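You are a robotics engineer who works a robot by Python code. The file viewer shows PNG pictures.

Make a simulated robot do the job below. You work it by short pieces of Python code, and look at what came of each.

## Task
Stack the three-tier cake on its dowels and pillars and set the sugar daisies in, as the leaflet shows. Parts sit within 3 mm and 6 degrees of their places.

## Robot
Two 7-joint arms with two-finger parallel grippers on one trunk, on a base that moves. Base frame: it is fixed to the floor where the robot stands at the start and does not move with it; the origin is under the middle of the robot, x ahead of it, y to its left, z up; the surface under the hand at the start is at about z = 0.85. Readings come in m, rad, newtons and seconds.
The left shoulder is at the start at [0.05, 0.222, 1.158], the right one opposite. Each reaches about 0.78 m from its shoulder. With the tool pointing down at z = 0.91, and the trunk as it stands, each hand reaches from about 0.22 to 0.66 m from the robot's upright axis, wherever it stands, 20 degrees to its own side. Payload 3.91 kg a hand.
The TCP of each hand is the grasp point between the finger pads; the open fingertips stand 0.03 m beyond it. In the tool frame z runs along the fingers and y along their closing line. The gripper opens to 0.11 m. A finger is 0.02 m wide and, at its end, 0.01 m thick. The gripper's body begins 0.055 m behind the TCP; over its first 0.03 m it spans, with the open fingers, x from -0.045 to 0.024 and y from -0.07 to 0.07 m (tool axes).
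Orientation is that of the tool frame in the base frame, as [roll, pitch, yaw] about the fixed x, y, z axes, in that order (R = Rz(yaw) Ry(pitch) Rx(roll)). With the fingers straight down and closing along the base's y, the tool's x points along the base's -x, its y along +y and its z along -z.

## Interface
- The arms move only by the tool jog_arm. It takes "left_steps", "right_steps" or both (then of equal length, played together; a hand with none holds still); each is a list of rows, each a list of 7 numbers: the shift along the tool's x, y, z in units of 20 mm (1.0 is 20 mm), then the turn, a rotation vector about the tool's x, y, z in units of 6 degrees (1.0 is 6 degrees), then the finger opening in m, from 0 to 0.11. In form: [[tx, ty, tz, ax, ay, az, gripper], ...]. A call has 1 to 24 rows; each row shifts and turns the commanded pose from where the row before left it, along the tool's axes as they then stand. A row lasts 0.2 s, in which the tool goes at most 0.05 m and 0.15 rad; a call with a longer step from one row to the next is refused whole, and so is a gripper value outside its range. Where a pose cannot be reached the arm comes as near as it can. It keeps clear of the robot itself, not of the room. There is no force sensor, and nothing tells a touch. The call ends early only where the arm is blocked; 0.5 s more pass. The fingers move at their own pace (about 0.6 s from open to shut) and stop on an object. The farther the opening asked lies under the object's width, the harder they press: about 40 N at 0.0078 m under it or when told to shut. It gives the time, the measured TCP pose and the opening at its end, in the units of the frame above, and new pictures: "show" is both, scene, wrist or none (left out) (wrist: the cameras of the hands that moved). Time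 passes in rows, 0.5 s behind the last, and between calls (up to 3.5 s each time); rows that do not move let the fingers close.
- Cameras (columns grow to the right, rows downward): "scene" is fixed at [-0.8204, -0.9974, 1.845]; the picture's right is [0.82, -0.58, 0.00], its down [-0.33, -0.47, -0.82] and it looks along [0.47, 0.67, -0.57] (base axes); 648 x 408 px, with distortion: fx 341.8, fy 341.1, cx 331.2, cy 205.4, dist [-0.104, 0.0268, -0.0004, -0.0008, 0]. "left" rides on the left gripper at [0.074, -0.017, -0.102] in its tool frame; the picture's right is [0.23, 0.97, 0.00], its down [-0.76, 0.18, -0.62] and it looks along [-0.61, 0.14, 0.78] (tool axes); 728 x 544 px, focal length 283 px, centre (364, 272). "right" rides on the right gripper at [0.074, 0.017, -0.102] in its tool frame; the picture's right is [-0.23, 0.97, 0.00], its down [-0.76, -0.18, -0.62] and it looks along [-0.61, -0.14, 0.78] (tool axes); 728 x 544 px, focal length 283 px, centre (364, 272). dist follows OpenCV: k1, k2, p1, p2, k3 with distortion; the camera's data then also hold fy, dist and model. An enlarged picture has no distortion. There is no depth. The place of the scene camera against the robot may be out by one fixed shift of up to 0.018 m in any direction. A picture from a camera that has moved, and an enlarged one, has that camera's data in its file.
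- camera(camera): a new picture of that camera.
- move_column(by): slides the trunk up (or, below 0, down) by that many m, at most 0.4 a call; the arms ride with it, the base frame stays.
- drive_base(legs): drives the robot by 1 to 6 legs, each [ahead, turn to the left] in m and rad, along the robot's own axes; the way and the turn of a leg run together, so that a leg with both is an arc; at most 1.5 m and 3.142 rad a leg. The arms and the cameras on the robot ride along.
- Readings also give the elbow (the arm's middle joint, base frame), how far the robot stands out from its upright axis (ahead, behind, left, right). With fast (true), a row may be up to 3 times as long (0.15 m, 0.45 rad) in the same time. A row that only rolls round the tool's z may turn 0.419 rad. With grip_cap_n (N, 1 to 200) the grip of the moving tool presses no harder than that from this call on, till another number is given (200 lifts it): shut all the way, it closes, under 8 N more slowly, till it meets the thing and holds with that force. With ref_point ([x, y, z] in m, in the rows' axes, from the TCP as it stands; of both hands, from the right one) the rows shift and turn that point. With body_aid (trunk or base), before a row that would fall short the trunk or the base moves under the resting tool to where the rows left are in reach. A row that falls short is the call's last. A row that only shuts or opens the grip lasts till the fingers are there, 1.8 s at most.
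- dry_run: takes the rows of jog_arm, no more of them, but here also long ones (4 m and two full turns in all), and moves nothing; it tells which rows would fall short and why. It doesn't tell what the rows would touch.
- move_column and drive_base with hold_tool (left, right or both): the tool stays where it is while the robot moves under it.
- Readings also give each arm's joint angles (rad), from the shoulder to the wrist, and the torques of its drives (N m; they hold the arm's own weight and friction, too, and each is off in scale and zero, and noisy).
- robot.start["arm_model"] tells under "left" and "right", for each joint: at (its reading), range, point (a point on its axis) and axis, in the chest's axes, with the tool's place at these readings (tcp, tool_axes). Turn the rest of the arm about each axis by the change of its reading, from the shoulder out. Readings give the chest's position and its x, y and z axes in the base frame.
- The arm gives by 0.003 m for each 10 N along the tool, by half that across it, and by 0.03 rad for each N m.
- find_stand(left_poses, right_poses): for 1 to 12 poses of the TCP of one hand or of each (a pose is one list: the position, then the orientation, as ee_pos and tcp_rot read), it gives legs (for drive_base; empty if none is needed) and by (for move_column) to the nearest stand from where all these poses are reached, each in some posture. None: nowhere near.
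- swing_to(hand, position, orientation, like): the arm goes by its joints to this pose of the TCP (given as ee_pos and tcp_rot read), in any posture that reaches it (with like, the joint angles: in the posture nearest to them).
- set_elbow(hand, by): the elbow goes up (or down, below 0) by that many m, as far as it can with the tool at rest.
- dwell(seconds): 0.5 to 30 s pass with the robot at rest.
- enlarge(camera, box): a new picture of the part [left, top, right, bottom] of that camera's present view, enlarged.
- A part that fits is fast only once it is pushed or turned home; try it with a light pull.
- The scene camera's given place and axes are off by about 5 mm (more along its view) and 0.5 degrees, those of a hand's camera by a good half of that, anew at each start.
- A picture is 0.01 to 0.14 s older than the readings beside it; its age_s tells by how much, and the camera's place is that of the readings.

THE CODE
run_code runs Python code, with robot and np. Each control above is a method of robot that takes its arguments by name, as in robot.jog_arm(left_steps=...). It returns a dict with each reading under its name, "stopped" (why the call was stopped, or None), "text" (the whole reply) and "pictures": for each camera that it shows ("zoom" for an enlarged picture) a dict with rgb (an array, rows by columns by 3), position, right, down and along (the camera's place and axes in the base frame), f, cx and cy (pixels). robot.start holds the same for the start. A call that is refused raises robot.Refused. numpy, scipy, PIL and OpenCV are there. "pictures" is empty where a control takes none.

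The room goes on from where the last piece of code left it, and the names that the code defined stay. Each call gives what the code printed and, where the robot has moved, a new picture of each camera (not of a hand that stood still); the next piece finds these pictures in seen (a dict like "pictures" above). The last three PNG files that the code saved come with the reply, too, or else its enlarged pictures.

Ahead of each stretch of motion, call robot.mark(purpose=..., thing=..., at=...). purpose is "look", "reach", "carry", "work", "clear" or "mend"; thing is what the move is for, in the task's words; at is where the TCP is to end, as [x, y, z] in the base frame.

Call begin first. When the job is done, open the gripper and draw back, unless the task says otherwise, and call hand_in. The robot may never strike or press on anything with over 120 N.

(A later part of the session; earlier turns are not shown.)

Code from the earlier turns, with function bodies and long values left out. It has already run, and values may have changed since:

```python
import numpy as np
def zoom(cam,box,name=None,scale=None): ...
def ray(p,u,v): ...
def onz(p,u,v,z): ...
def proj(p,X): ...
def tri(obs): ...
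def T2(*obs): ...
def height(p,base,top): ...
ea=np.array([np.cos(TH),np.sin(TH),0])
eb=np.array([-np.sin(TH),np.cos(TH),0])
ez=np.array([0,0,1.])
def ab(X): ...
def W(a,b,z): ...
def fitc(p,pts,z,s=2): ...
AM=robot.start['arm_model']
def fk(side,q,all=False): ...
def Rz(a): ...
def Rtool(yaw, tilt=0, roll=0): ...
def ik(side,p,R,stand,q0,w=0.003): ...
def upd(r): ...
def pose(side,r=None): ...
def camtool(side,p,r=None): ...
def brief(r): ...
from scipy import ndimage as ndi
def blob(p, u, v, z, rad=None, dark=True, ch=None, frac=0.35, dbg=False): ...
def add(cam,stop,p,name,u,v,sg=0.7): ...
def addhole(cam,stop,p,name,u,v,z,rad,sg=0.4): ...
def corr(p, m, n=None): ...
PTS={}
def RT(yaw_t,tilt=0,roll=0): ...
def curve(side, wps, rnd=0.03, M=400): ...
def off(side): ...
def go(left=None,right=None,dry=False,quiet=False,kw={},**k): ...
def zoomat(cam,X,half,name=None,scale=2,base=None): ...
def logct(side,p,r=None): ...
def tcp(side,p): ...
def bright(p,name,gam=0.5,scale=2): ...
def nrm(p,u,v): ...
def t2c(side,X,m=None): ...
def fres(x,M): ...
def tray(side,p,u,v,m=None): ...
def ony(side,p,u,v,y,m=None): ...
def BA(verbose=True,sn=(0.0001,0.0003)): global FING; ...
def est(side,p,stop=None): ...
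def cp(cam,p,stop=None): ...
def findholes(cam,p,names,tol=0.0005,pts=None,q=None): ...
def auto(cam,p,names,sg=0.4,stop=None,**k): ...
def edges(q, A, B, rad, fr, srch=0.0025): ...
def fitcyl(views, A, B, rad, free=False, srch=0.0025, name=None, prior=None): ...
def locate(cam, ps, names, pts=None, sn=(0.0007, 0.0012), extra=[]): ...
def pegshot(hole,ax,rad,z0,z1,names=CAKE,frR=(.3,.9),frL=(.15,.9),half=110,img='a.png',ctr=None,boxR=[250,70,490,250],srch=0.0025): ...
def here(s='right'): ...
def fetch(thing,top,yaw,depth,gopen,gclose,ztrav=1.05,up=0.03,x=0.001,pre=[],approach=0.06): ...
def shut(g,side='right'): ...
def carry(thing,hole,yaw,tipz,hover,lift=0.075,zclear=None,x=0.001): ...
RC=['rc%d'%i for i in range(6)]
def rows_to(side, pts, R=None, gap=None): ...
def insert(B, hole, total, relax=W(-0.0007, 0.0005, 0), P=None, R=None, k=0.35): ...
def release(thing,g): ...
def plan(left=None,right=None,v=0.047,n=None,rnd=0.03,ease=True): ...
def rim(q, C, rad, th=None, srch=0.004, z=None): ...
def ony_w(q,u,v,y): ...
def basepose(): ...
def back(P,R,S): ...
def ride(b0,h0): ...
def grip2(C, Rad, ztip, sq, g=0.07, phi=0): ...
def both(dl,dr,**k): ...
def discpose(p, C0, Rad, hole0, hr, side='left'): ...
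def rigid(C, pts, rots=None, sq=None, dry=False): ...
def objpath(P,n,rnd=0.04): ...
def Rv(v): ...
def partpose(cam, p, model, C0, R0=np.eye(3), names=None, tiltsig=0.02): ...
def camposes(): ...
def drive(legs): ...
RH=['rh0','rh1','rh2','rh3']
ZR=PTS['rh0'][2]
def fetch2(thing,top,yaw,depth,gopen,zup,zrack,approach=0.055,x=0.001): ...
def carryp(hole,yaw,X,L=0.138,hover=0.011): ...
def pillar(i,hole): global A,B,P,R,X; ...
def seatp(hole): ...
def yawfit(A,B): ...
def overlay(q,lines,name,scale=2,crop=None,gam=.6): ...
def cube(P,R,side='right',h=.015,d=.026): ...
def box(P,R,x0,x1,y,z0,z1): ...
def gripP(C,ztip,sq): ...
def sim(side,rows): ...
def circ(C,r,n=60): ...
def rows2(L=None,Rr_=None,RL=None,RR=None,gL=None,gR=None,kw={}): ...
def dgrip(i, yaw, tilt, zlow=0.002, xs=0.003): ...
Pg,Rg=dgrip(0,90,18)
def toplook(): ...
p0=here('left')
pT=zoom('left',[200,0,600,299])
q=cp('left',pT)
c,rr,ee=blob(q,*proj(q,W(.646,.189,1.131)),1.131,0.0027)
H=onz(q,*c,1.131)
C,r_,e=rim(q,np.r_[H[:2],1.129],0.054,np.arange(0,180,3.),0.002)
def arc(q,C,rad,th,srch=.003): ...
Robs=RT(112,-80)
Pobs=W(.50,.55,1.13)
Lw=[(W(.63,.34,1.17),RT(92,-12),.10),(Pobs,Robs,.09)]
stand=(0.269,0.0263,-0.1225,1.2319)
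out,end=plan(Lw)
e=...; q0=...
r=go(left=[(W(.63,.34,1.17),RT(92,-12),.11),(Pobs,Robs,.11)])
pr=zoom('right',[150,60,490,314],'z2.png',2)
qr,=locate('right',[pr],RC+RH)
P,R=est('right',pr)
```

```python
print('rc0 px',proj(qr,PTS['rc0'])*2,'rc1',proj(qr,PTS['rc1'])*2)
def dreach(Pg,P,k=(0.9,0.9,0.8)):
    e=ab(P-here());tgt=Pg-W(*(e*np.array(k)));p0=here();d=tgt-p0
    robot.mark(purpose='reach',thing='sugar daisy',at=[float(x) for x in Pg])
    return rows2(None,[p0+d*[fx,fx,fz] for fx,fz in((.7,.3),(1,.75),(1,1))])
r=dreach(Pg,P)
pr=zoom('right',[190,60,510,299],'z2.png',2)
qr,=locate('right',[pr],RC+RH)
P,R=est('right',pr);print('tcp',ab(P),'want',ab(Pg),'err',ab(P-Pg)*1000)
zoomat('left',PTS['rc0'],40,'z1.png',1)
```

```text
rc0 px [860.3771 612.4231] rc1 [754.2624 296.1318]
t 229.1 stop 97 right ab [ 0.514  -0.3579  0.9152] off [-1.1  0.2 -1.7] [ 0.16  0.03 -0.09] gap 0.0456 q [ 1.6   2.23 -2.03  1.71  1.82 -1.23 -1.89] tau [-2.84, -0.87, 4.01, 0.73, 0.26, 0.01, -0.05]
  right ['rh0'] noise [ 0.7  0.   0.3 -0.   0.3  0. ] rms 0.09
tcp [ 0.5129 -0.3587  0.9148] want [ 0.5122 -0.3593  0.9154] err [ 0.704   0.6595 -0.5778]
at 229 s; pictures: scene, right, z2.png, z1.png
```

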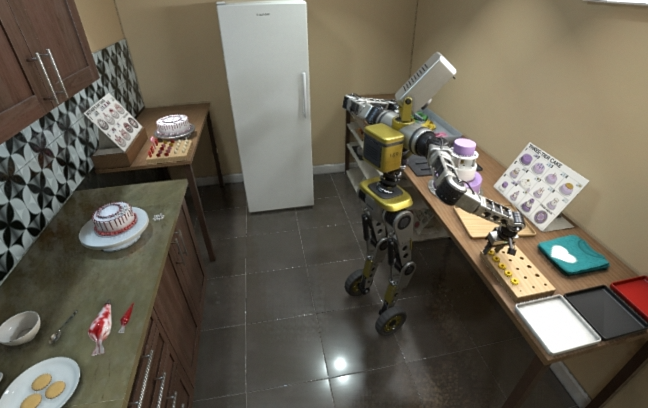

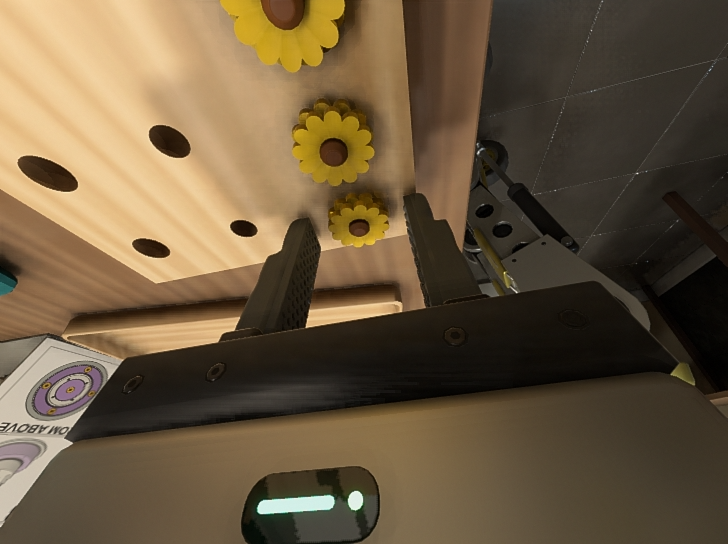

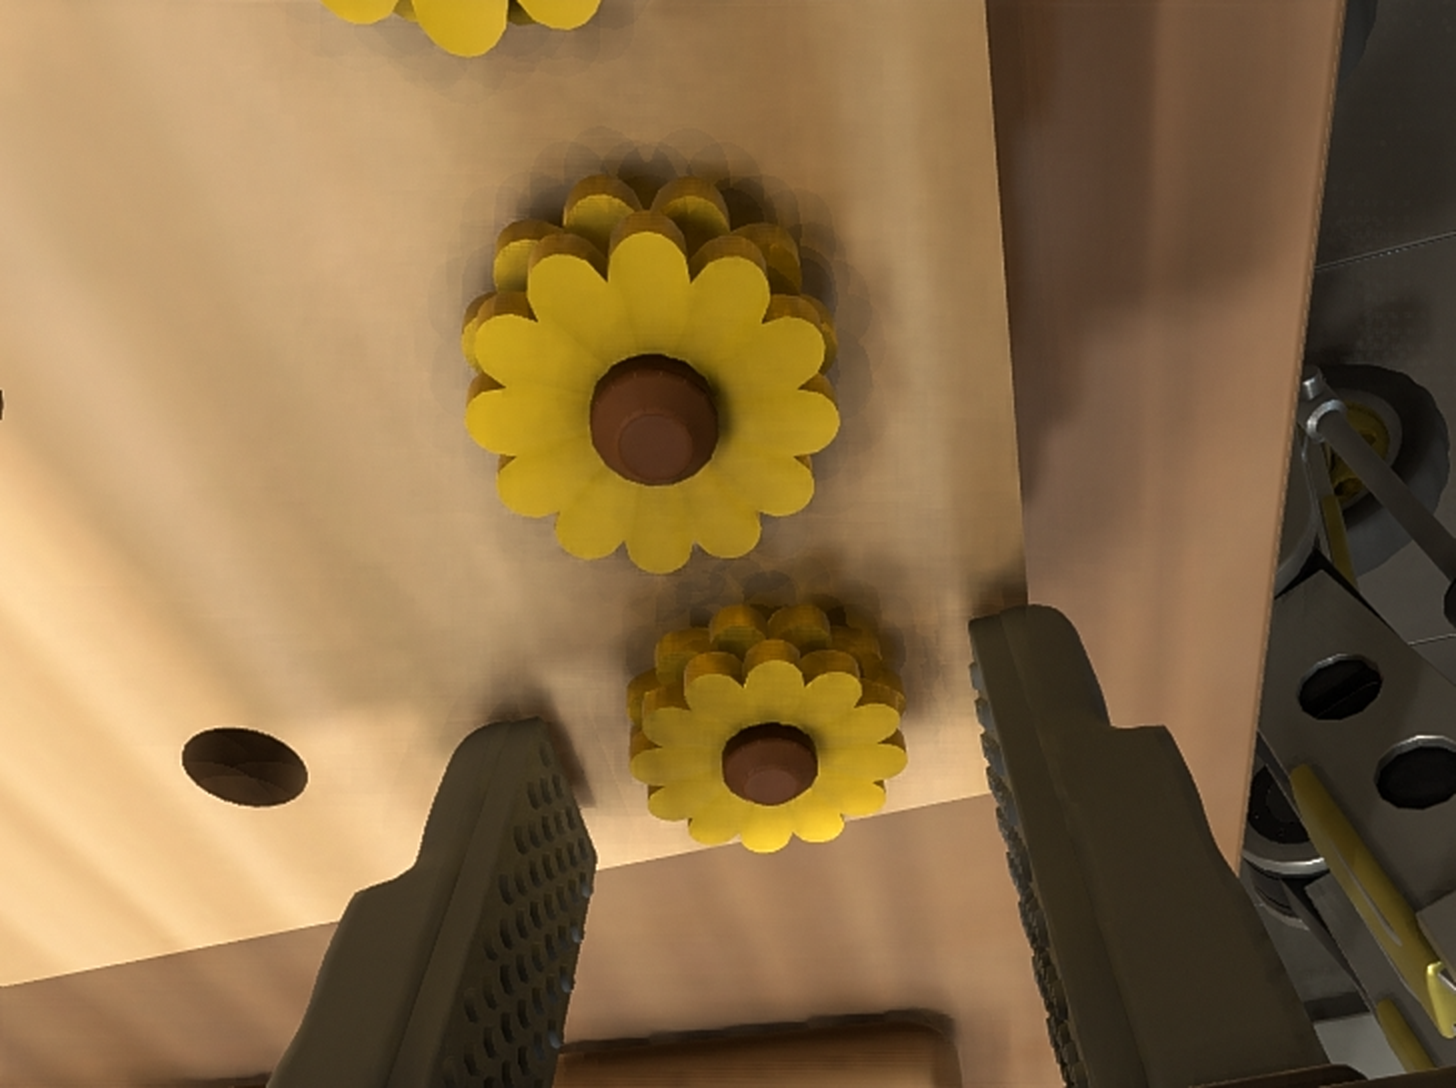

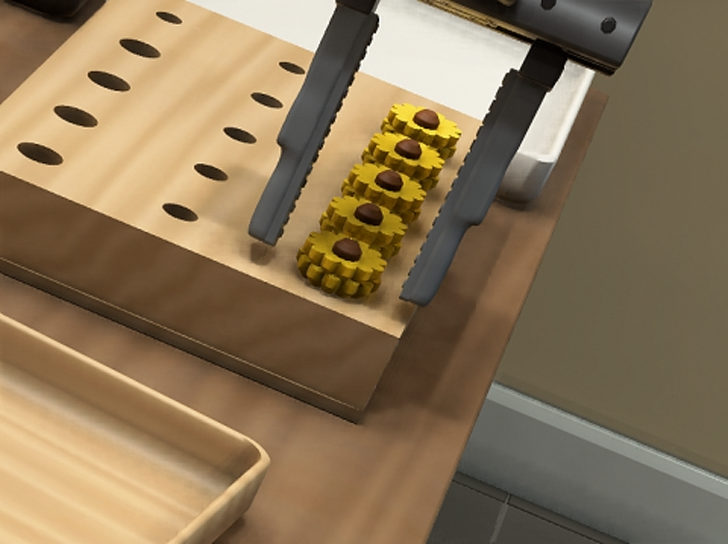

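```python
def domepix(q,X,dbg=False):
    # centroid of the brown dome near X
    u,v=proj(q,X);im=q['rgb'].astype(float);d=np.linalg.norm(X-q['position']);rp=q['f']*0.0085/d
    yy,xx=np.mgrid[:im.shape[0],:im.shape[1]];near=(xx+.5-u)**2+(yy+.5-v)**2<rp**2
    m=near&(im[...,1]<0.68*im[...,0])&(im[...,2]>0.2*im[...,0])
    m=ndi.binary_opening(ndi.binary_fill_holes(m),iterations=2);lab,n=ndi.label(m)
    k=1+np.argmax(ndi.sum(m,lab,range(1,n+1)));m=ndi.binary_fill_holes(lab==k)
    return np.array([xx[m].mean()+.5,yy[m].mean()+.5]),m.sum()
c0,n0=domepix(qr,PTS['rc0']);print(c0*2,n0,ab(onz(qr,*c0,0.8926)))
r=go(right=[(None,None,0.0)],n=1,kw=dict(grip_cap_n=12))
pr=zoom('right',[190,60,510,299],'z2.png',2)
qr,=locate('right',[pr],RC+RH);P,R=est('right',pr)
c1,n1=domepix(qr,PTS['rc0']);D=onz(qr,*c1,0.8926);print(c1*2,n1,ab(D),'in tool',R.T@(D-P))
tipT=R.T@(np.r_[D[:2],ZR-0.0265]-P);print('tip in tool',tipT)
zoomat('left',PTS['rc0'],40,'z1.png',1)
```

```text
[769.6999 771.4487] 1043 [ 0.5127 -0.353   0.8926]
t 230.7 stop 98 right ab [ 0.5139 -0.358   0.9151] off mm [-1.2  0.1 -1.8] deg [ 0.16  0.03 -0.09] gap 0.0281 q [ 1.6   2.23 -2.03  1.71  1.82 -1.22 -1.89] tau [-3.35, -0.47, 4.41, 0.72, 0.27, -0.13, -0.03] chest [0.2701, 0.0261, 1.2311]
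  right ['rh0'] noise [ 0.7 -0.1  0.3  0.   0.3  0.1] rms 0.09
[768.6008 775.5343] 977 [ 0.5129 -0.3528  0.8926] in tool [ 0.0011 -0.0001  0.0228]
tip in tool [ 0.0125 -0.0001  0.0576]
at 231 s; pictures: scene, right, z2.png, z1.png
```

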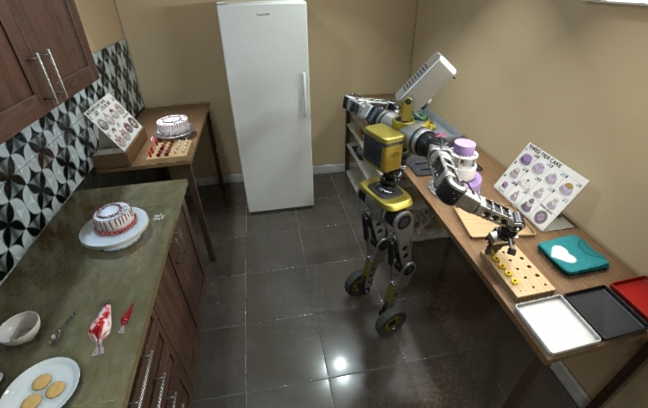

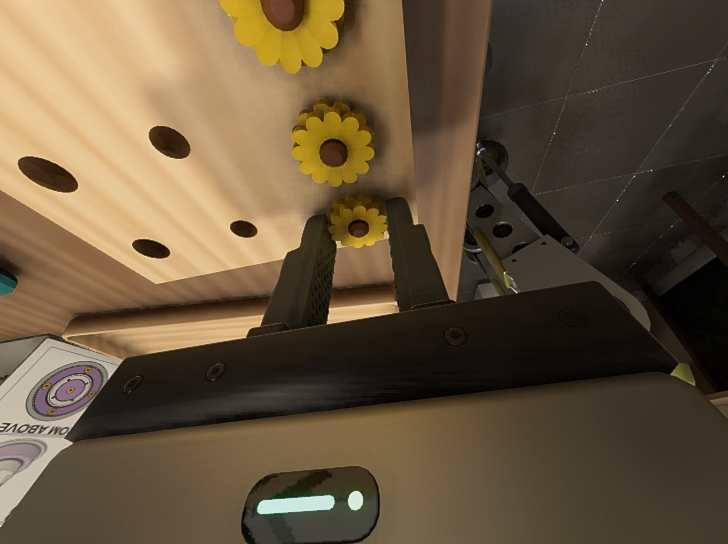

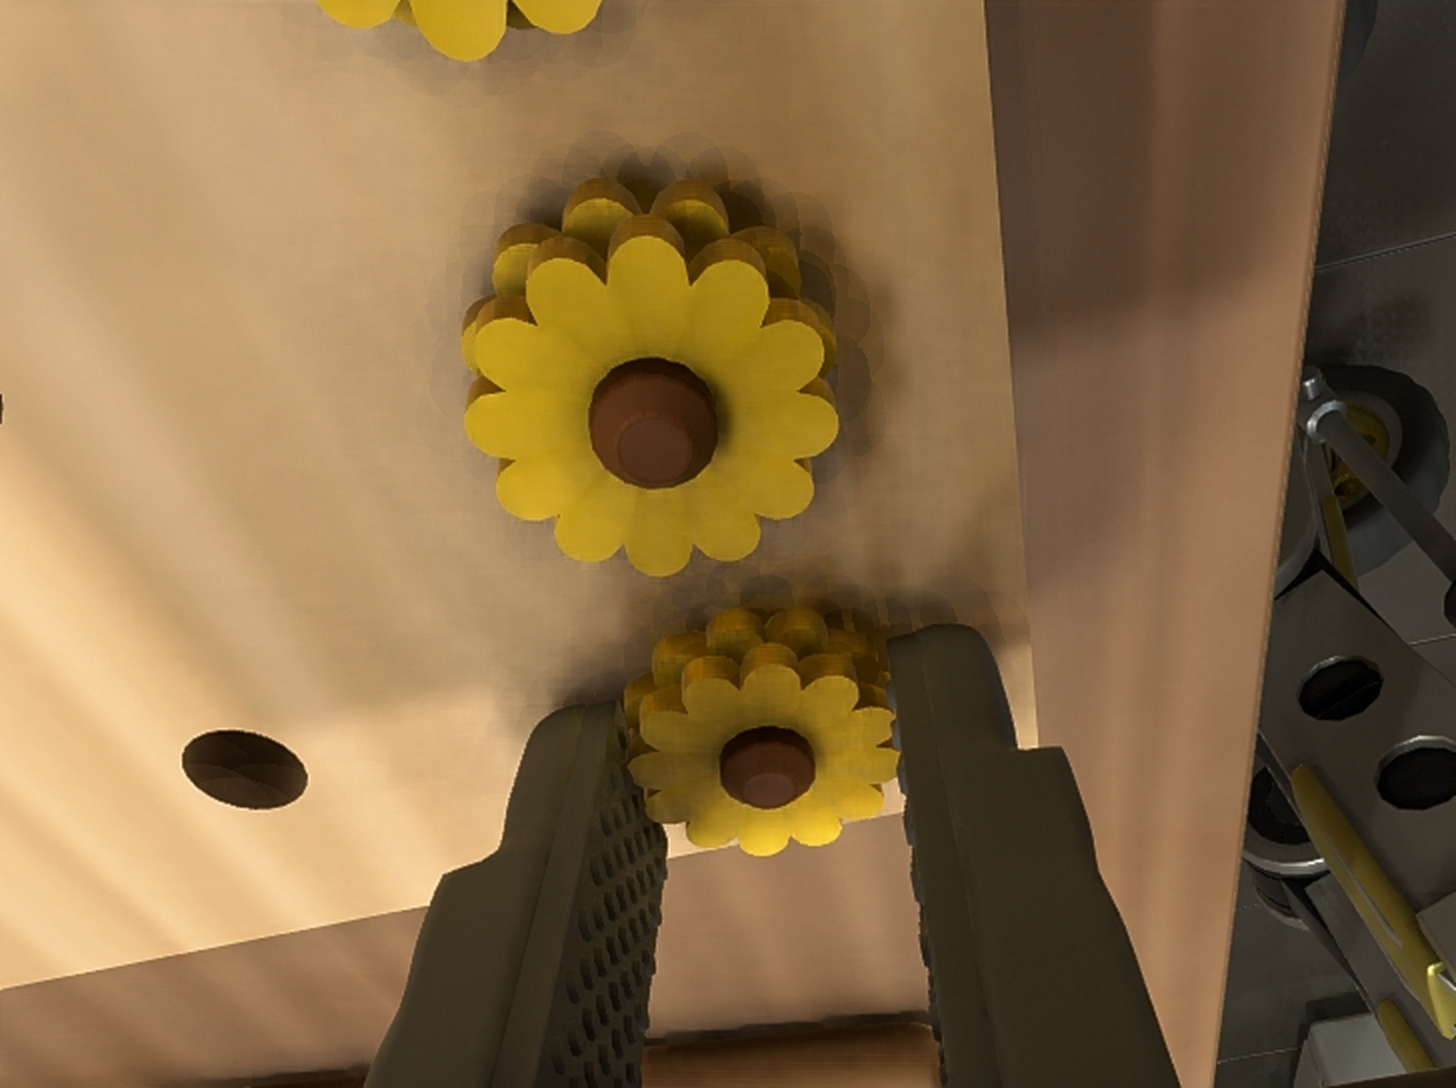

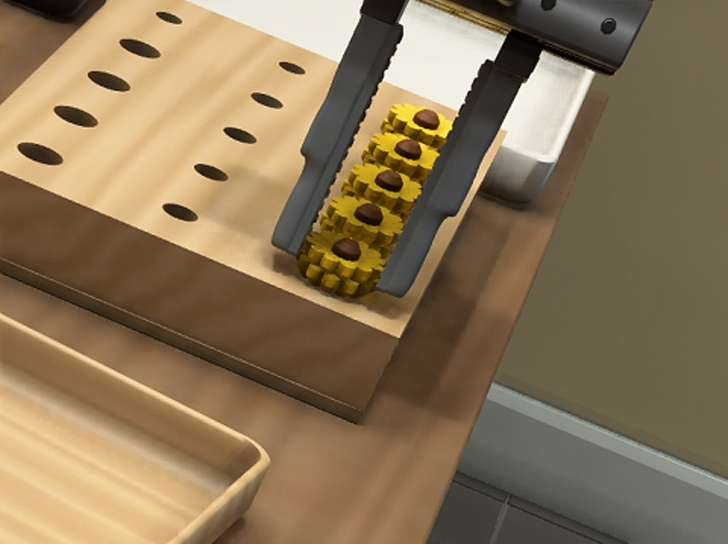

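```python
tipT=R.T@(np.r_[PTS['rc0'][:2],ZR-0.0265]-P);tipT[1]=0;print(tipT)
R0d=RT(0,18);Ph=PTS['cd0']+0.011*ez-R0d@tipT;print(ab(Ph))
Rw=[(here()+0.075*ez,None),(W(.495,-.03,1.06),RT(22,18)),(Ph+W(-.012,-.01,.045),R0d),(Ph,R0d)]
go(right=Rw,dry=True,n=20)
out,end=plan(None,Rw,n=20)
q0=np.array(r['right_joint angles'])
for p,R_ in sim('right',out['right_steps']):
    q0,e,el=ik('right',p,R_,stand,q0);print(ab(p),'tip',ab(p+R_@tipT),q0.round(2),round(e,4),ab(el))
```

```text
[0.0138 0.     0.0572]
[0.5349 0.1903 1.0113]
20 rows; right hand would fall short: row 8, 9, 10, 11, 12, 13, 14, 15, 16, 17, 18 (row 8: joint 4 at its end (1 is at the shoulder); short by 0.027 m and 0.087 rad; another posture of the arm reaches the last pose; with body_aid the robot looks for a place from which the rows are in reach)
[ 0.5151 -0.3581  0.9339] tip [ 0.5151 -0.3536  0.8753] [ 1.58  2.24 -1.96  1.74  1.82 -1.27 -1.87] 0.0 [ 0.2566 -0.3471  1.2228]
[ 0.5151 -0.3579  0.9677] tip [ 0.5151 -0.3534  0.909 ] [ 1.55  2.28 -1.84  1.78  1.84 -1.36 -1.84] 0.0 [ 0.248  -0.3444  1.2311]
[ 0.5141 -0.3418  0.9942] tip [ 0.5143 -0.3374  0.9355] [ 1.52  2.32 -1.75  1.88  1.86 -1.39 -1.73] 0.0 [ 0.2358 -0.3396  1.2382]
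[ 0.512  -0.3075  1.0024] tip [ 0.5128 -0.3031  0.9438] [ 1.5   2.38 -1.73  2.03  1.84 -1.33 -1.5 ] 0.0 [ 0.2206 -0.3328  1.2422]
[ 0.5098 -0.2723  1.0097] tip [ 0.5112 -0.268   0.9511] [ 1.49  2.42 -1.71  2.19  1.81 -1.28 -1.27] 0.0 [ 0.2086 -0.3267  1.2461]
[ 0.5077 -0.2371  1.017 ] tip [ 0.5096 -0.233   0.9584] [ 1.48  2.46 -1.69  2.34  1.77 -1.22 -1.02] 0.0 [ 0.2005 -0.322   1.2496]
[ 0.5055 -0.2018  1.0244] tip [ 0.5079 -0.198   0.9657] [ 1.47  2.46 -1.67  2.46  1.73 -1.18 -0.77] 0.0034 [ 0.1998 -0.3214  1.2526]
[ 0.5034 -0.1666  1.0317] tip [ 0.5062 -0.1631  0.973 ] [ 1.43  2.38 -1.63  2.46  1.79 -1.16 -0.59] 0.0306 [ 0.2217 -0.3322  1.2585]
[ 0.5012 -0.1313  1.039 ] tip [ 0.5045 -0.1283  0.9803] [ 1.35  2.26 -1.54  2.46  1.84 -1.13 -0.37] 0.0565 [ 0.2572 -0.3447  1.2713]
[ 0.499  -0.0961  1.0463] tip [ 0.5027 -0.0935  0.9877] [ 1.19  2.09 -1.35  2.46  1.86 -1.13 -0.05] 0.0795 [ 0.3137 -0.3551  1.2836]
[ 0.4969 -0.0608  1.0536] tip [ 0.5008 -0.0587  0.995 ] [ 1.04  1.78 -1.05  2.46  1.81 -1.31  0.44] 0.0961 [ 0.402  -0.3549  1.2638]
[ 0.4966 -0.0239  1.0589] tip [ 0.5008 -0.0223  1.0003] [ 1.11  1.25 -0.96  2.46  1.66 -1.74  1.09] 0.0994 [ 0.5275 -0.2985  1.1936]
[0.5013 0.0174 1.0592] tip [0.5056 0.0187 1.0005] [ 1.22  0.84 -1.1   2.46  1.54 -1.96  1.57] 0.0847 [ 0.6025 -0.205   1.1675]
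[0.5069 0.0595 1.0584] tip [0.5113 0.0605 0.9998] [ 1.35  0.63 -1.29  2.46  1.47 -1.96  1.87] 0.0603 [ 0.6311 -0.1436  1.1826]
[0.5125 0.1016 1.0577] tip [0.5169 0.1022 0.9991] [ 1.39  0.5  -1.37  2.46  1.38 -1.96  2.07] 0.0316 [ 0.6402 -0.103   1.1867]
[0.5181 0.1437 1.057 ] tip [0.5225 0.144  0.9983] [ 1.39  0.41 -1.4   2.46  1.28 -1.96  2.2 ] 0.0008 [ 0.6421 -0.0767  1.1838]
[0.5237 0.1739 1.0497] tip [0.5282 0.1739 0.9911] [ 1.38  0.31 -1.44  2.34  1.25 -1.95  2.24] 0.0 [ 0.6416 -0.0492  1.1809]
[0.5294 0.1855 1.0321] tip [0.5339 0.1855 0.9734] [ 1.36  0.3  -1.49  2.29  1.18 -1.92  2.21] 0.0 [ 0.6399 -0.045   1.1729]
[0.5334 0.1891 1.017 ] tip [0.5379 0.1891 0.9583] [ 1.34  0.3  -1.52  2.27  1.13 -1.88  2.19] 0.0 [ 0.6385 -0.0466  1.1662]
[0.5349 0.1903 1.0113] tip [0.5394 0.1903 0.9527] [ 1.33  0.3  -1.54  2.26  1.11 -1.87  2.18] 0.0 [ 0.638  -0.0472  1.1637]
at 231 s; pictures: scene
```

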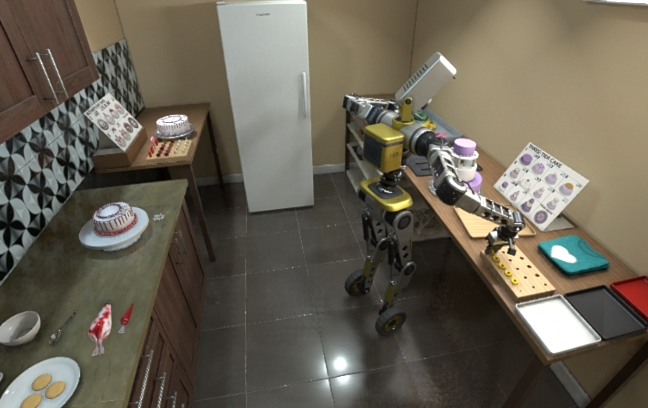

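```python
AX=W(.646,.189,0)
STACK=[(AX,.152,.85,.862),(AX,.128,.86,.942),(AX,.089,.942,.954),(AX,.0835,.942,1.0165),(AX,.077,1.016,1.085),(AX,.058,1.076,1.1315)]
EXTRA=[]
def dstack(X):
    X=np.atleast_2d(X);o=[]
    for c,R_,z0,z1 in STACK+EXTRA:
        dr=np.linalg.norm(X[:,:2]-c[:2],axis=1)-R_;dz=np.maximum(z0-X[:,2],X[:,2]-z1)
        o.append(np.where((dr<0)&(dz<0),np.maximum(dr,dz),np.hypot(np.maximum(dr,0),np.maximum(dz,0))))
    return np.min(o,0)
def box(xs,ys,zs,n=(5,7,7)): return np.stack(np.meshgrid(np.linspace(*xs,n[0]),np.linspace(*ys,n[1]),np.linspace(*zs,n[2])),-1).reshape(-1,3)
def handpts(g):
    f=np.r_[box((-.010,.011),(g/2,g/2+.011),(0,.029),(3,2,5)),box((-.012,.013),(g/2,g/2+.018),(-.055,0),(3,2,7))]
    return dict(fing=np.r_[f,f*[1,-1,1]],body=np.r_[box((-.024,.024),(-.07,.07),(-.125,-.055)),box((-.046,0),(-.025,.025),(-.125,-.06))],cam=box((.03,.10),(-.012,.046),(-.15,-.078)))
def check(side,rows,q0,tip=None,verbose=True):
    worst={}
    for (p,R_),row in zip(sim(side,rows),rows):
        q0,e,el=ik(side,p,R_,stand,q0)
        a,b,pts,_=fk(side,q0,True);Rb=Rz(stand[2]);pts=[Rb@x+[stand[0],stand[1],stand[3]] for x in pts]
        d={k:dstack(p+v@R_.T).min() for k,v in handpts(max(row[6],.028)).items()}
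        t=np.linspace(0,1,12)[:,None]
        d['wrist']=dstack(p+(np.array([[0,0,-.125]])+t*[0,0,-.15])@R_.T).min()-.047
        d['fore']=dstack(pts[3]+t*(pts[5]-pts[3])).min()-.058
        if tip is not None: d['tip']=dstack(p+R_@tip)[0]
        if verbose: print(ab(p).round(3),q0.round(2),'e%.3f'%e,'el',ab(el).round(2),{k:int(v*1000) for k,v in d.items()})
    return q0
a,b,pts,_=fk('right',np.array(r['right_joint angles']),True);Rb=Rz(stand[2]);print([ab(Rb@x+[stand[0],stand[1],stand[3]]).round(3) for x in pts])
Rw=[(here()+0.07*ez,None),(W(.60,-.17,1.03),RT(75,4)),(W(.585,-.01,1.04),RT(52,-2)),(W(.53,.11,1.04),RT(22,4)),(Ph+W(-.012,-.008,.028),RT(2,16)),(Ph,R0d)]
go(right=Rw,dry=True,n=22)
out,end=plan(None,Rw,n=22)
qe=check('right',out['right_steps'],np.array(r['right_joint angles']),tipT)
```

```text
[array([ 0.329, -0.002,  1.232]), array([ 0.348, -0.063,  1.232]), array([ 0.317, -0.147,  1.23 ]), array([ 0.26 , -0.348,  1.218]), array([ 0.338, -0.384,  1.178]), array([ 0.512, -0.419,  1.096]), array([ 0.512, -0.402,  1.044])]
22 rows; every row is in reach
[ 0.515 -0.358  0.933] [ 1.58  2.24 -1.97  1.74  1.82 -1.27 -1.87] e0.000 el [ 0.26 -0.35  1.22] {'fing': 389, 'body': 406, 'cam': 479, 'wrist': 437, 'fore': 463, 'tip': 406}
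[ 0.515 -0.358  0.966] [ 1.55  2.27 -1.85  1.78  1.84 -1.35 -1.84] e0.000 el [ 0.25 -0.34  1.23] {'fing': 394, 'body': 415, 'cam': 488, 'wrist': 445, 'fore': 474, 'tip': 408}
[ 0.523 -0.34   0.991] [ 1.52  2.29 -1.76  1.88  1.83 -1.38 -1.72] e0.000 el [ 0.25 -0.34  1.24] {'fing': 382, 'body': 401, 'cam': 476, 'wrist': 433, 'fore': 463, 'tip': 393}
[ 0.54  -0.304  0.999] [ 1.5   2.26 -1.71  2.02  1.77 -1.35 -1.48] e0.000 el [ 0.25 -0.35  1.24] {'fing': 350, 'body': 365, 'cam': 440, 'wrist': 396, 'fore': 424, 'tip': 360}
[ 0.556 -0.267  1.008] [ 1.49  2.19 -1.67  2.13  1.71 -1.34 -1.24] e0.000 el [ 0.27 -0.35  1.24] {'fing': 319, 'body': 330, 'cam': 404, 'wrist': 360, 'fore': 380, 'tip': 326}
[ 0.573 -0.23   1.016] [ 1.48  2.1  -1.62  2.22  1.66 -1.36 -0.99] e0.000 el [ 0.3  -0.36  1.24] {'fing': 287, 'body': 296, 'cam': 369, 'wrist': 324, 'fore': 337, 'tip': 294}
[ 0.589 -0.194  1.025] [ 1.48  1.97 -1.58  2.28  1.61 -1.41 -0.74] e0.000 el [ 0.34 -0.36  1.24] {'fing': 250, 'body': 262, 'cam': 334, 'wrist': 281, 'fore': 295, 'tip': 264}
[ 0.598 -0.156  1.031] [ 1.49  1.83 -1.55  2.33  1.58 -1.46 -0.47] e0.000 el [ 0.38 -0.36  1.24] {'fing': 213, 'body': 225, 'cam': 299, 'wrist': 240, 'fore': 255, 'tip': 232}
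[ 0.595 -0.115  1.033] [ 1.5   1.69 -1.54  2.39  1.56 -1.5  -0.17] e0.000 el [ 0.42 -0.35  1.23] {'fing': 176, 'body': 183, 'cam': 257, 'wrist': 199, 'fore': 214, 'tip': 194}
[ 0.591 -0.074  1.036] [ 1.51  1.53 -1.53  2.42  1.55 -1.55  0.13] e0.000 el [ 0.47 -0.34  1.23] {'fing': 140, 'body': 141, 'cam': 214, 'wrist': 160, 'fore': 174, 'tip': 158}
[ 0.587 -0.034  1.039] [ 1.52  1.34 -1.53  2.42  1.57 -1.59  0.41] e0.000 el [ 0.52 -0.31  1.23] {'fing': 109, 'body': 101, 'cam': 173, 'wrist': 123, 'fore': 136, 'tip': 122}
[0.579 0.001 1.04 ] [ 1.53  1.19 -1.53  2.42  1.57 -1.6   0.68] e0.000 el [ 0.55 -0.28  1.23] {'fing': 87, 'body': 70, 'cam': 142, 'wrist': 95, 'fore': 110, 'tip': 94}
[0.567 0.029 1.04 ] [ 1.52  1.08 -1.53  2.45  1.55 -1.59  0.93] e0.000 el [ 0.57 -0.26  1.23] {'fing': 76, 'body': 51, 'cam': 123, 'wrist': 77, 'fore': 96, 'tip': 75}
[0.554 0.057 1.04 ] [ 1.52  0.96 -1.53  2.46  1.53 -1.59  1.18] e0.000 el [ 0.6  -0.23  1.22] {'fing': 60, 'body': 37, 'cam': 110, 'wrist': 63, 'fore': 87, 'tip': 60}
[0.542 0.085 1.04 ] [ 1.52  0.83 -1.53  2.46  1.5  -1.6   1.43] e0.000 el [ 0.62 -0.2   1.22] {'fing': 47, 'body': 28, 'cam': 103, 'wrist': 53, 'fore': 80, 'tip': 50}
[0.531 0.111 1.04 ] [ 1.52  0.7  -1.54  2.44  1.48 -1.61  1.66] e0.000 el [ 0.63 -0.16  1.22] {'fing': 39, 'body': 25, 'cam': 98, 'wrist': 48, 'fore': 78, 'tip': 44}
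[0.528 0.134 1.04 ] [ 1.53  0.58 -1.55  2.41  1.42 -1.64  1.86] e0.000 el [ 0.64 -0.13  1.22] {'fing': 31, 'body': 25, 'cam': 96, 'wrist': 48, 'fore': 79, 'tip': 40}
[0.526 0.156 1.04 ] [ 1.54  0.46 -1.57  2.38  1.36 -1.68  2.04] e0.000 el [ 0.64 -0.09  1.22] {'fing': 25, 'body': 26, 'cam': 95, 'wrist': 49, 'fore': 75, 'tip': 38}
[0.524 0.174 1.038] [ 1.54  0.36 -1.59  2.33  1.32 -1.72  2.18] e0.000 el [ 0.65 -0.06  1.22] {'fing': 22, 'body': 27, 'cam': 96, 'wrist': 53, 'fore': 69, 'tip': 37}
[0.528 0.184 1.028] [ 1.53  0.32 -1.62  2.3   1.27 -1.73  2.24] e0.000 el [ 0.65 -0.05  1.22] {'fing': 17, 'body': 19, 'cam': 92, 'wrist': 50, 'fore': 58, 'tip': 26}
[0.533 0.189 1.016] [ 1.51  0.3  -1.66  2.27  1.22 -1.72  2.25] e0.000 el [ 0.65 -0.04  1.21] {'fing': 12, 'body': 10, 'cam': 88, 'wrist': 42, 'fore': 49, 'tip': 15}
[0.535 0.19  1.011] [ 1.5   0.3  -1.67  2.26  1.2  -1.72  2.25] e0.000 el [ 0.64 -0.04  1.21] {'fing': 9, 'body': 8, 'cam': 86, 'wrist': 38, 'fore': 45, 'tip': 10}
at 231 s; pictures: scene
```

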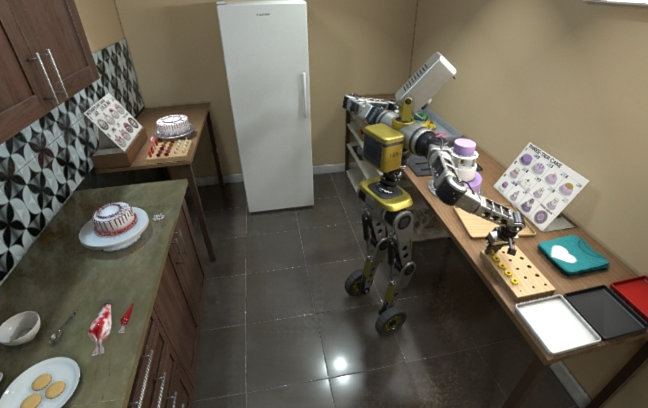

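```python
robot.mark(purpose='carry',thing='sugar daisy',at=[float(x) for x in Ph-0.038*ez])
r=go(right=Rw,n=22)
pr=zoom('right',[270,130,450,265],'z2.png',2)
pl_=zoomat('left',PTS['cd0']+0.02*ez,45,'z1.png',2)
```

```text
t 235.6 stop 99 right ab [0.536  0.1887 1.008 ] off mm [ 1.  -1.6 -3.3] deg [-0.2   0.3  -0.25] gap 0.0281 q [ 1.48  0.3  -1.68  2.26  1.18 -1.73  2.26] tau [12.02, 0.0, 4.14, 1.56, -0.33, -0.13, -0.1] chest [0.2703, 0.0258, 1.2346]
at 236 s; pictures: scene, right, z2.png, z1.png
```

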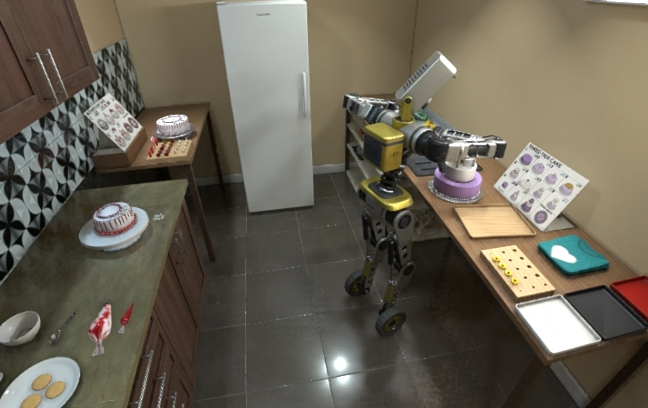

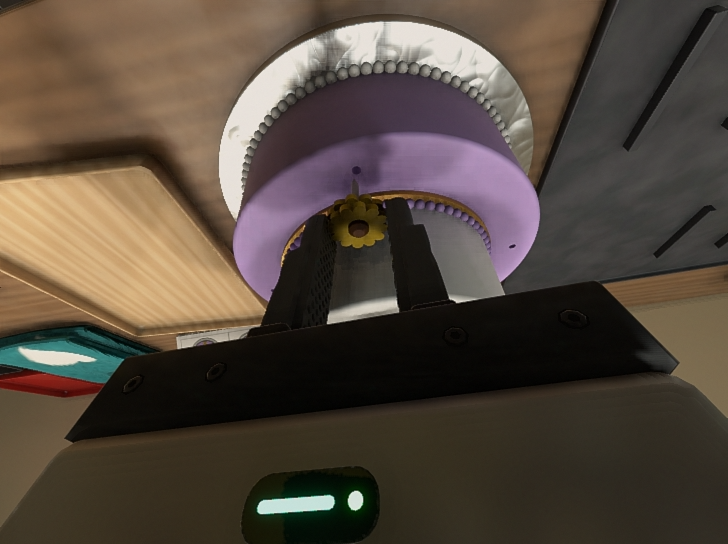

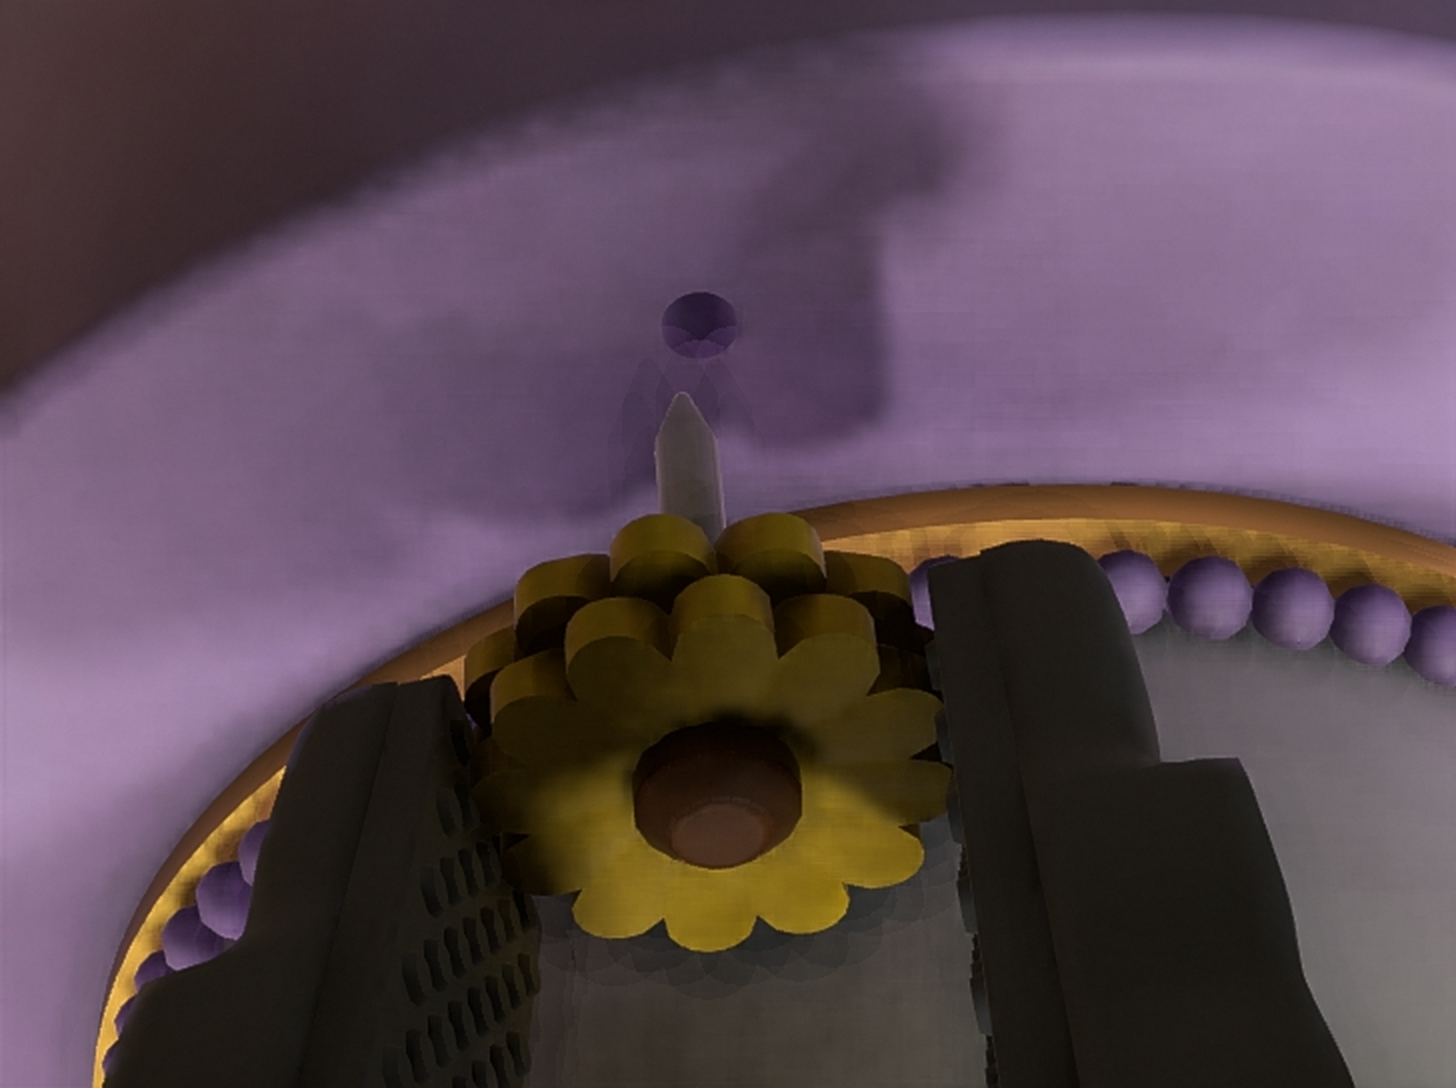

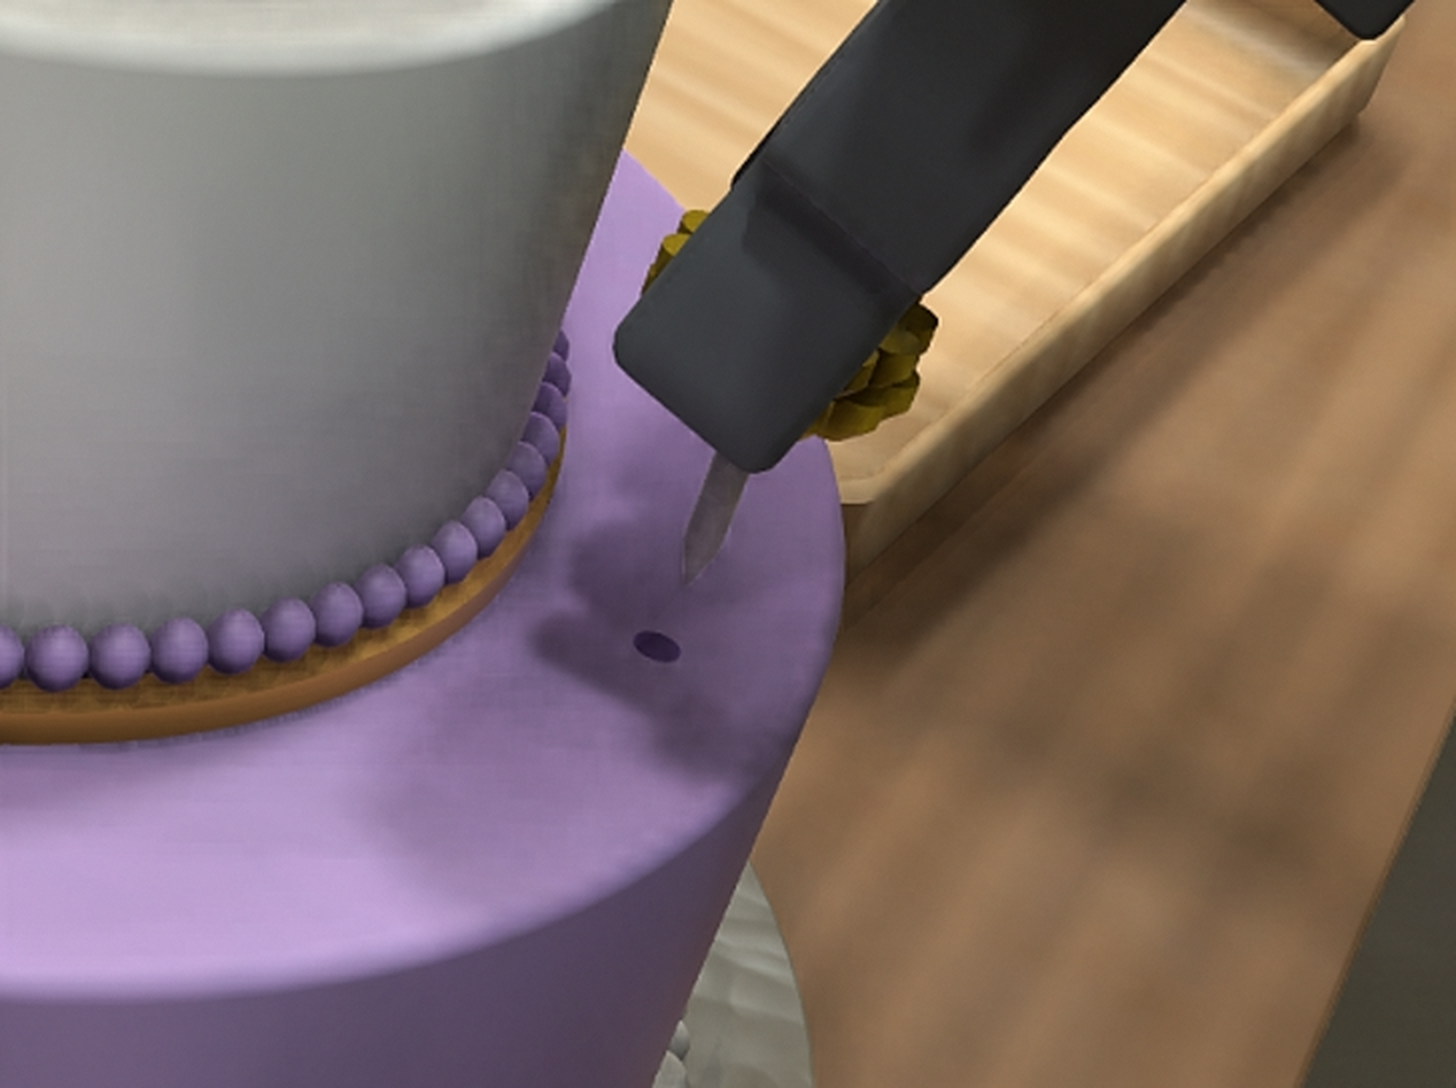

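```python
def relpos(obs):
    # obs: list of (q, hole px, point px): shift each camera so that the hole agrees, then triangulate
    return None
def shiftcam(q,X,uv):
    # small turn of the camera so that X is seen at uv
    C=np.array([q['right'],q['down'],q['along']]).T
    d1=(X-q['position']);d1/=np.linalg.norm(d1);d2=C@np.array([(uv[0]-q['cx'])/q['f'],(uv[1]-q['cy'])/q['f'],1]);d2/=np.linalg.norm(d2)
    q=dict(q);q['position']=q['position']+(d1-d2)*np.linalg.norm(X-q['position']);return q
Hc=PTS['cd0']
qr0=cp('right',pr);ql0=cp('left',pl_)
print(proj(qr0,Hc)*2,proj(ql0,Hc)*2)
qr=shiftcam(qr0,Hc,(699/2,325/2));ql=shiftcam(ql0,Hc,(657/2,647/2))
print(ab(qr['position']-qr0['position'])*1000,ab(ql['position']-ql0['position'])*1000)
B,e=tri([(qr,682/2,392/2),(ql,685/2,585/2)])[:2];print('tip-hole',ab(B-Hc)*1000,e)
P,R=est('right',pr);P=P+qr['position']-qr0['position'];print('tcp',ab(P),'off',ab(P-here())*1000,'tip in tool',R.T@(B-P),tipT)
# dome top on the sphere of 40.1 mm round the tip
o=qr['position'];d=onz(qr,719/2,833/2,0.99)-o;d/=np.linalg.norm(d);b_=d@(B-o);s=b_-np.sqrt(b_**2-((B-o)@(B-o)-.0401**2));D=o+s*d
print('dome',ab(D-Hc)*1000,'tilt',np.degrees(ab(D-B)[:2]/.04),'dome in tool',R.T@(D-P))
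```

```text
[700.0224 338.8259] [674.6754 659.0286]
[ 0.7354 -0.1441  0.5583] [-2.3227  0.0002 -0.456 ]
tip-hole [-0.2887 -1.5935  7.3664] [0.00010486706453589438, 0.00010486706453588485]
tcp [0.5348 0.1888 1.0084] off [-0.0886 -1.5462 -2.9488] tip in tool [0.014  0.0002 0.0578] [0.0138 0.     0.0572]
dome [ 0.3427 -1.6633 47.4614] tilt [ 0.9043 -0.0999] dome in tool [ 0.0012 -0.      0.0198]
at 236 s; pictures: none, as the robot has not moved
```

```python
def dinsert(err,short=0.0008):
    # err: tip - hole (base axes)
    h=err[2];dv=-err*[1,1,0];tot=h+0.0265-short;p0=here()
    zs=[h*0.25,h-0.002,h+0.002,h+0.008,h+0.016,h+0.0225,tot];fs=[.8,1,1,1,1,1,1]
    return rows2(None,[p0+dv*f-z*ez for f,z in zip(fs,zs)])
r=dinsert(B-Hc+W(.0002,0,0))
pr=zoom('right',[270,130,450,265],'z2.png',1.5)
pl_=zoomat('left',PTS['cd0']+0.02*ez,45,'z1.png',1.5)
P,R=est('right',pr);print('tip-hole',ab(P+R@[.014,.0002,.0578]-Hc)*1000)
```

```text
t 237.2 stop 100 right ab [0.5352 0.1916 0.9758] off [ 0.2 -0.3 -2.5] [-0.2   0.3  -0.25] gap 0.0281 q [ 1.42  0.3  -1.75  2.22  1.08 -1.68  2.26] tau [11.59, -1.12, 4.09, 1.61, -0.33, -0.2, -0.06]
tip-hole [ -0.836    0.2748 -24.9565]
at 237 s; pictures: scene, right, z2.png, z1.png
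```

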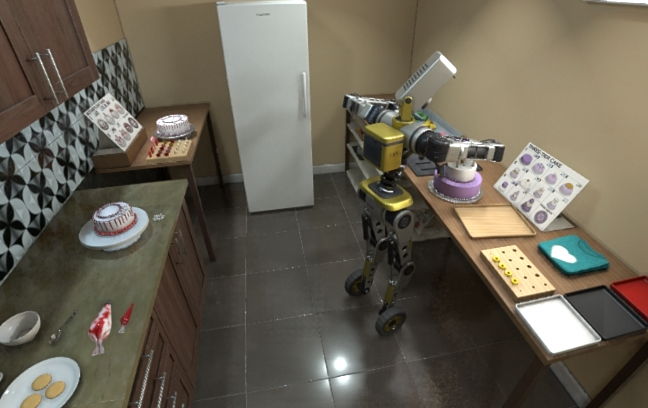

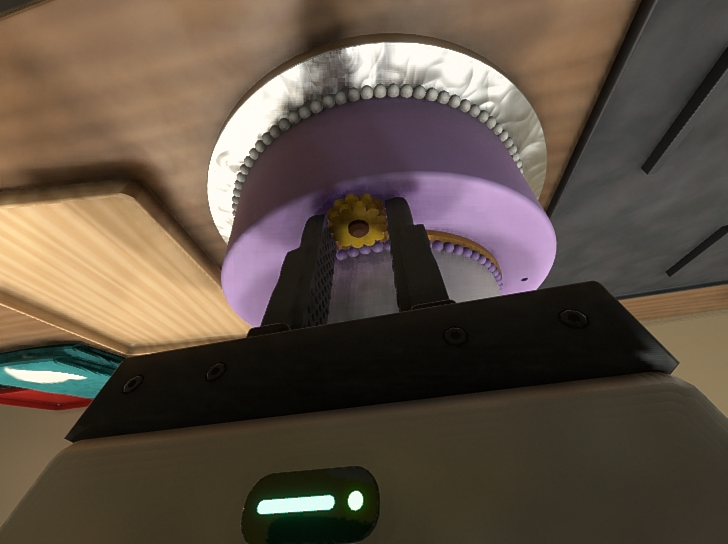

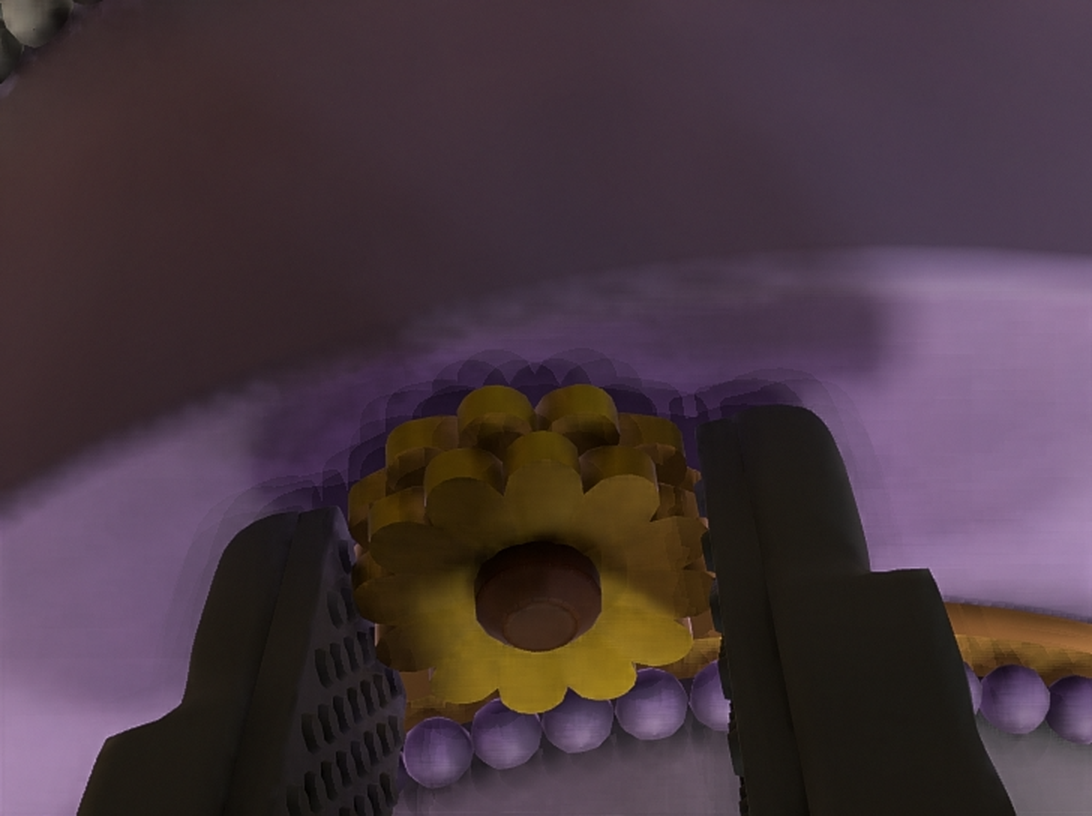

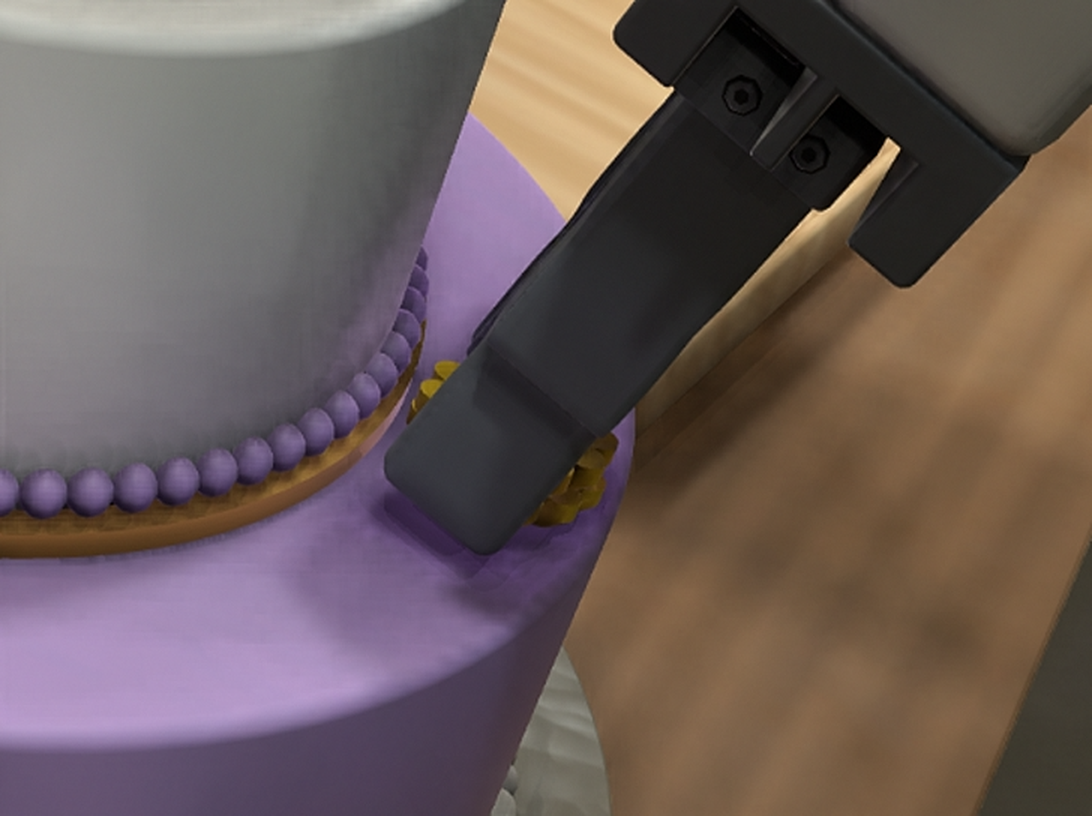

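```python
robot.mark(purpose='clear',thing='sugar daisy',at=[float(x) for x in here()])
r=go(right=[(None,None,0.044)],n=1)
pr2=zoom('right',[270,130,450,265],'z2.png',1.5)
pl2=zoomat('left',PTS['cd0']+0.02*ez,45,'z1.png',1.5)
q=cp('right',pr2)
c,n=domepix(q,Hc+0.0105*ez);print(ab(onz(q,*c,Hc[2]+0.0102)-Hc)*1000,n)
```

```text
t 237.8 stop 101 right ab [0.5351 0.1917 0.9758] off mm [ 0.1 -0.2 -2.5] deg [-0.2   0.3  -0.25] gap 0.0441 q [ 1.42  0.3  -1.75  2.22  1.08 -1.69  2.26] tau [11.5, -0.7, 4.18, 1.77, -0.27, -0.22, -0.03] chest [0.2703, 0.0259, 1.2346]
[ 1.7099 -0.11   10.2   ] 3214
at 238 s; pictures: scene, right, z2.png, z1.png
```

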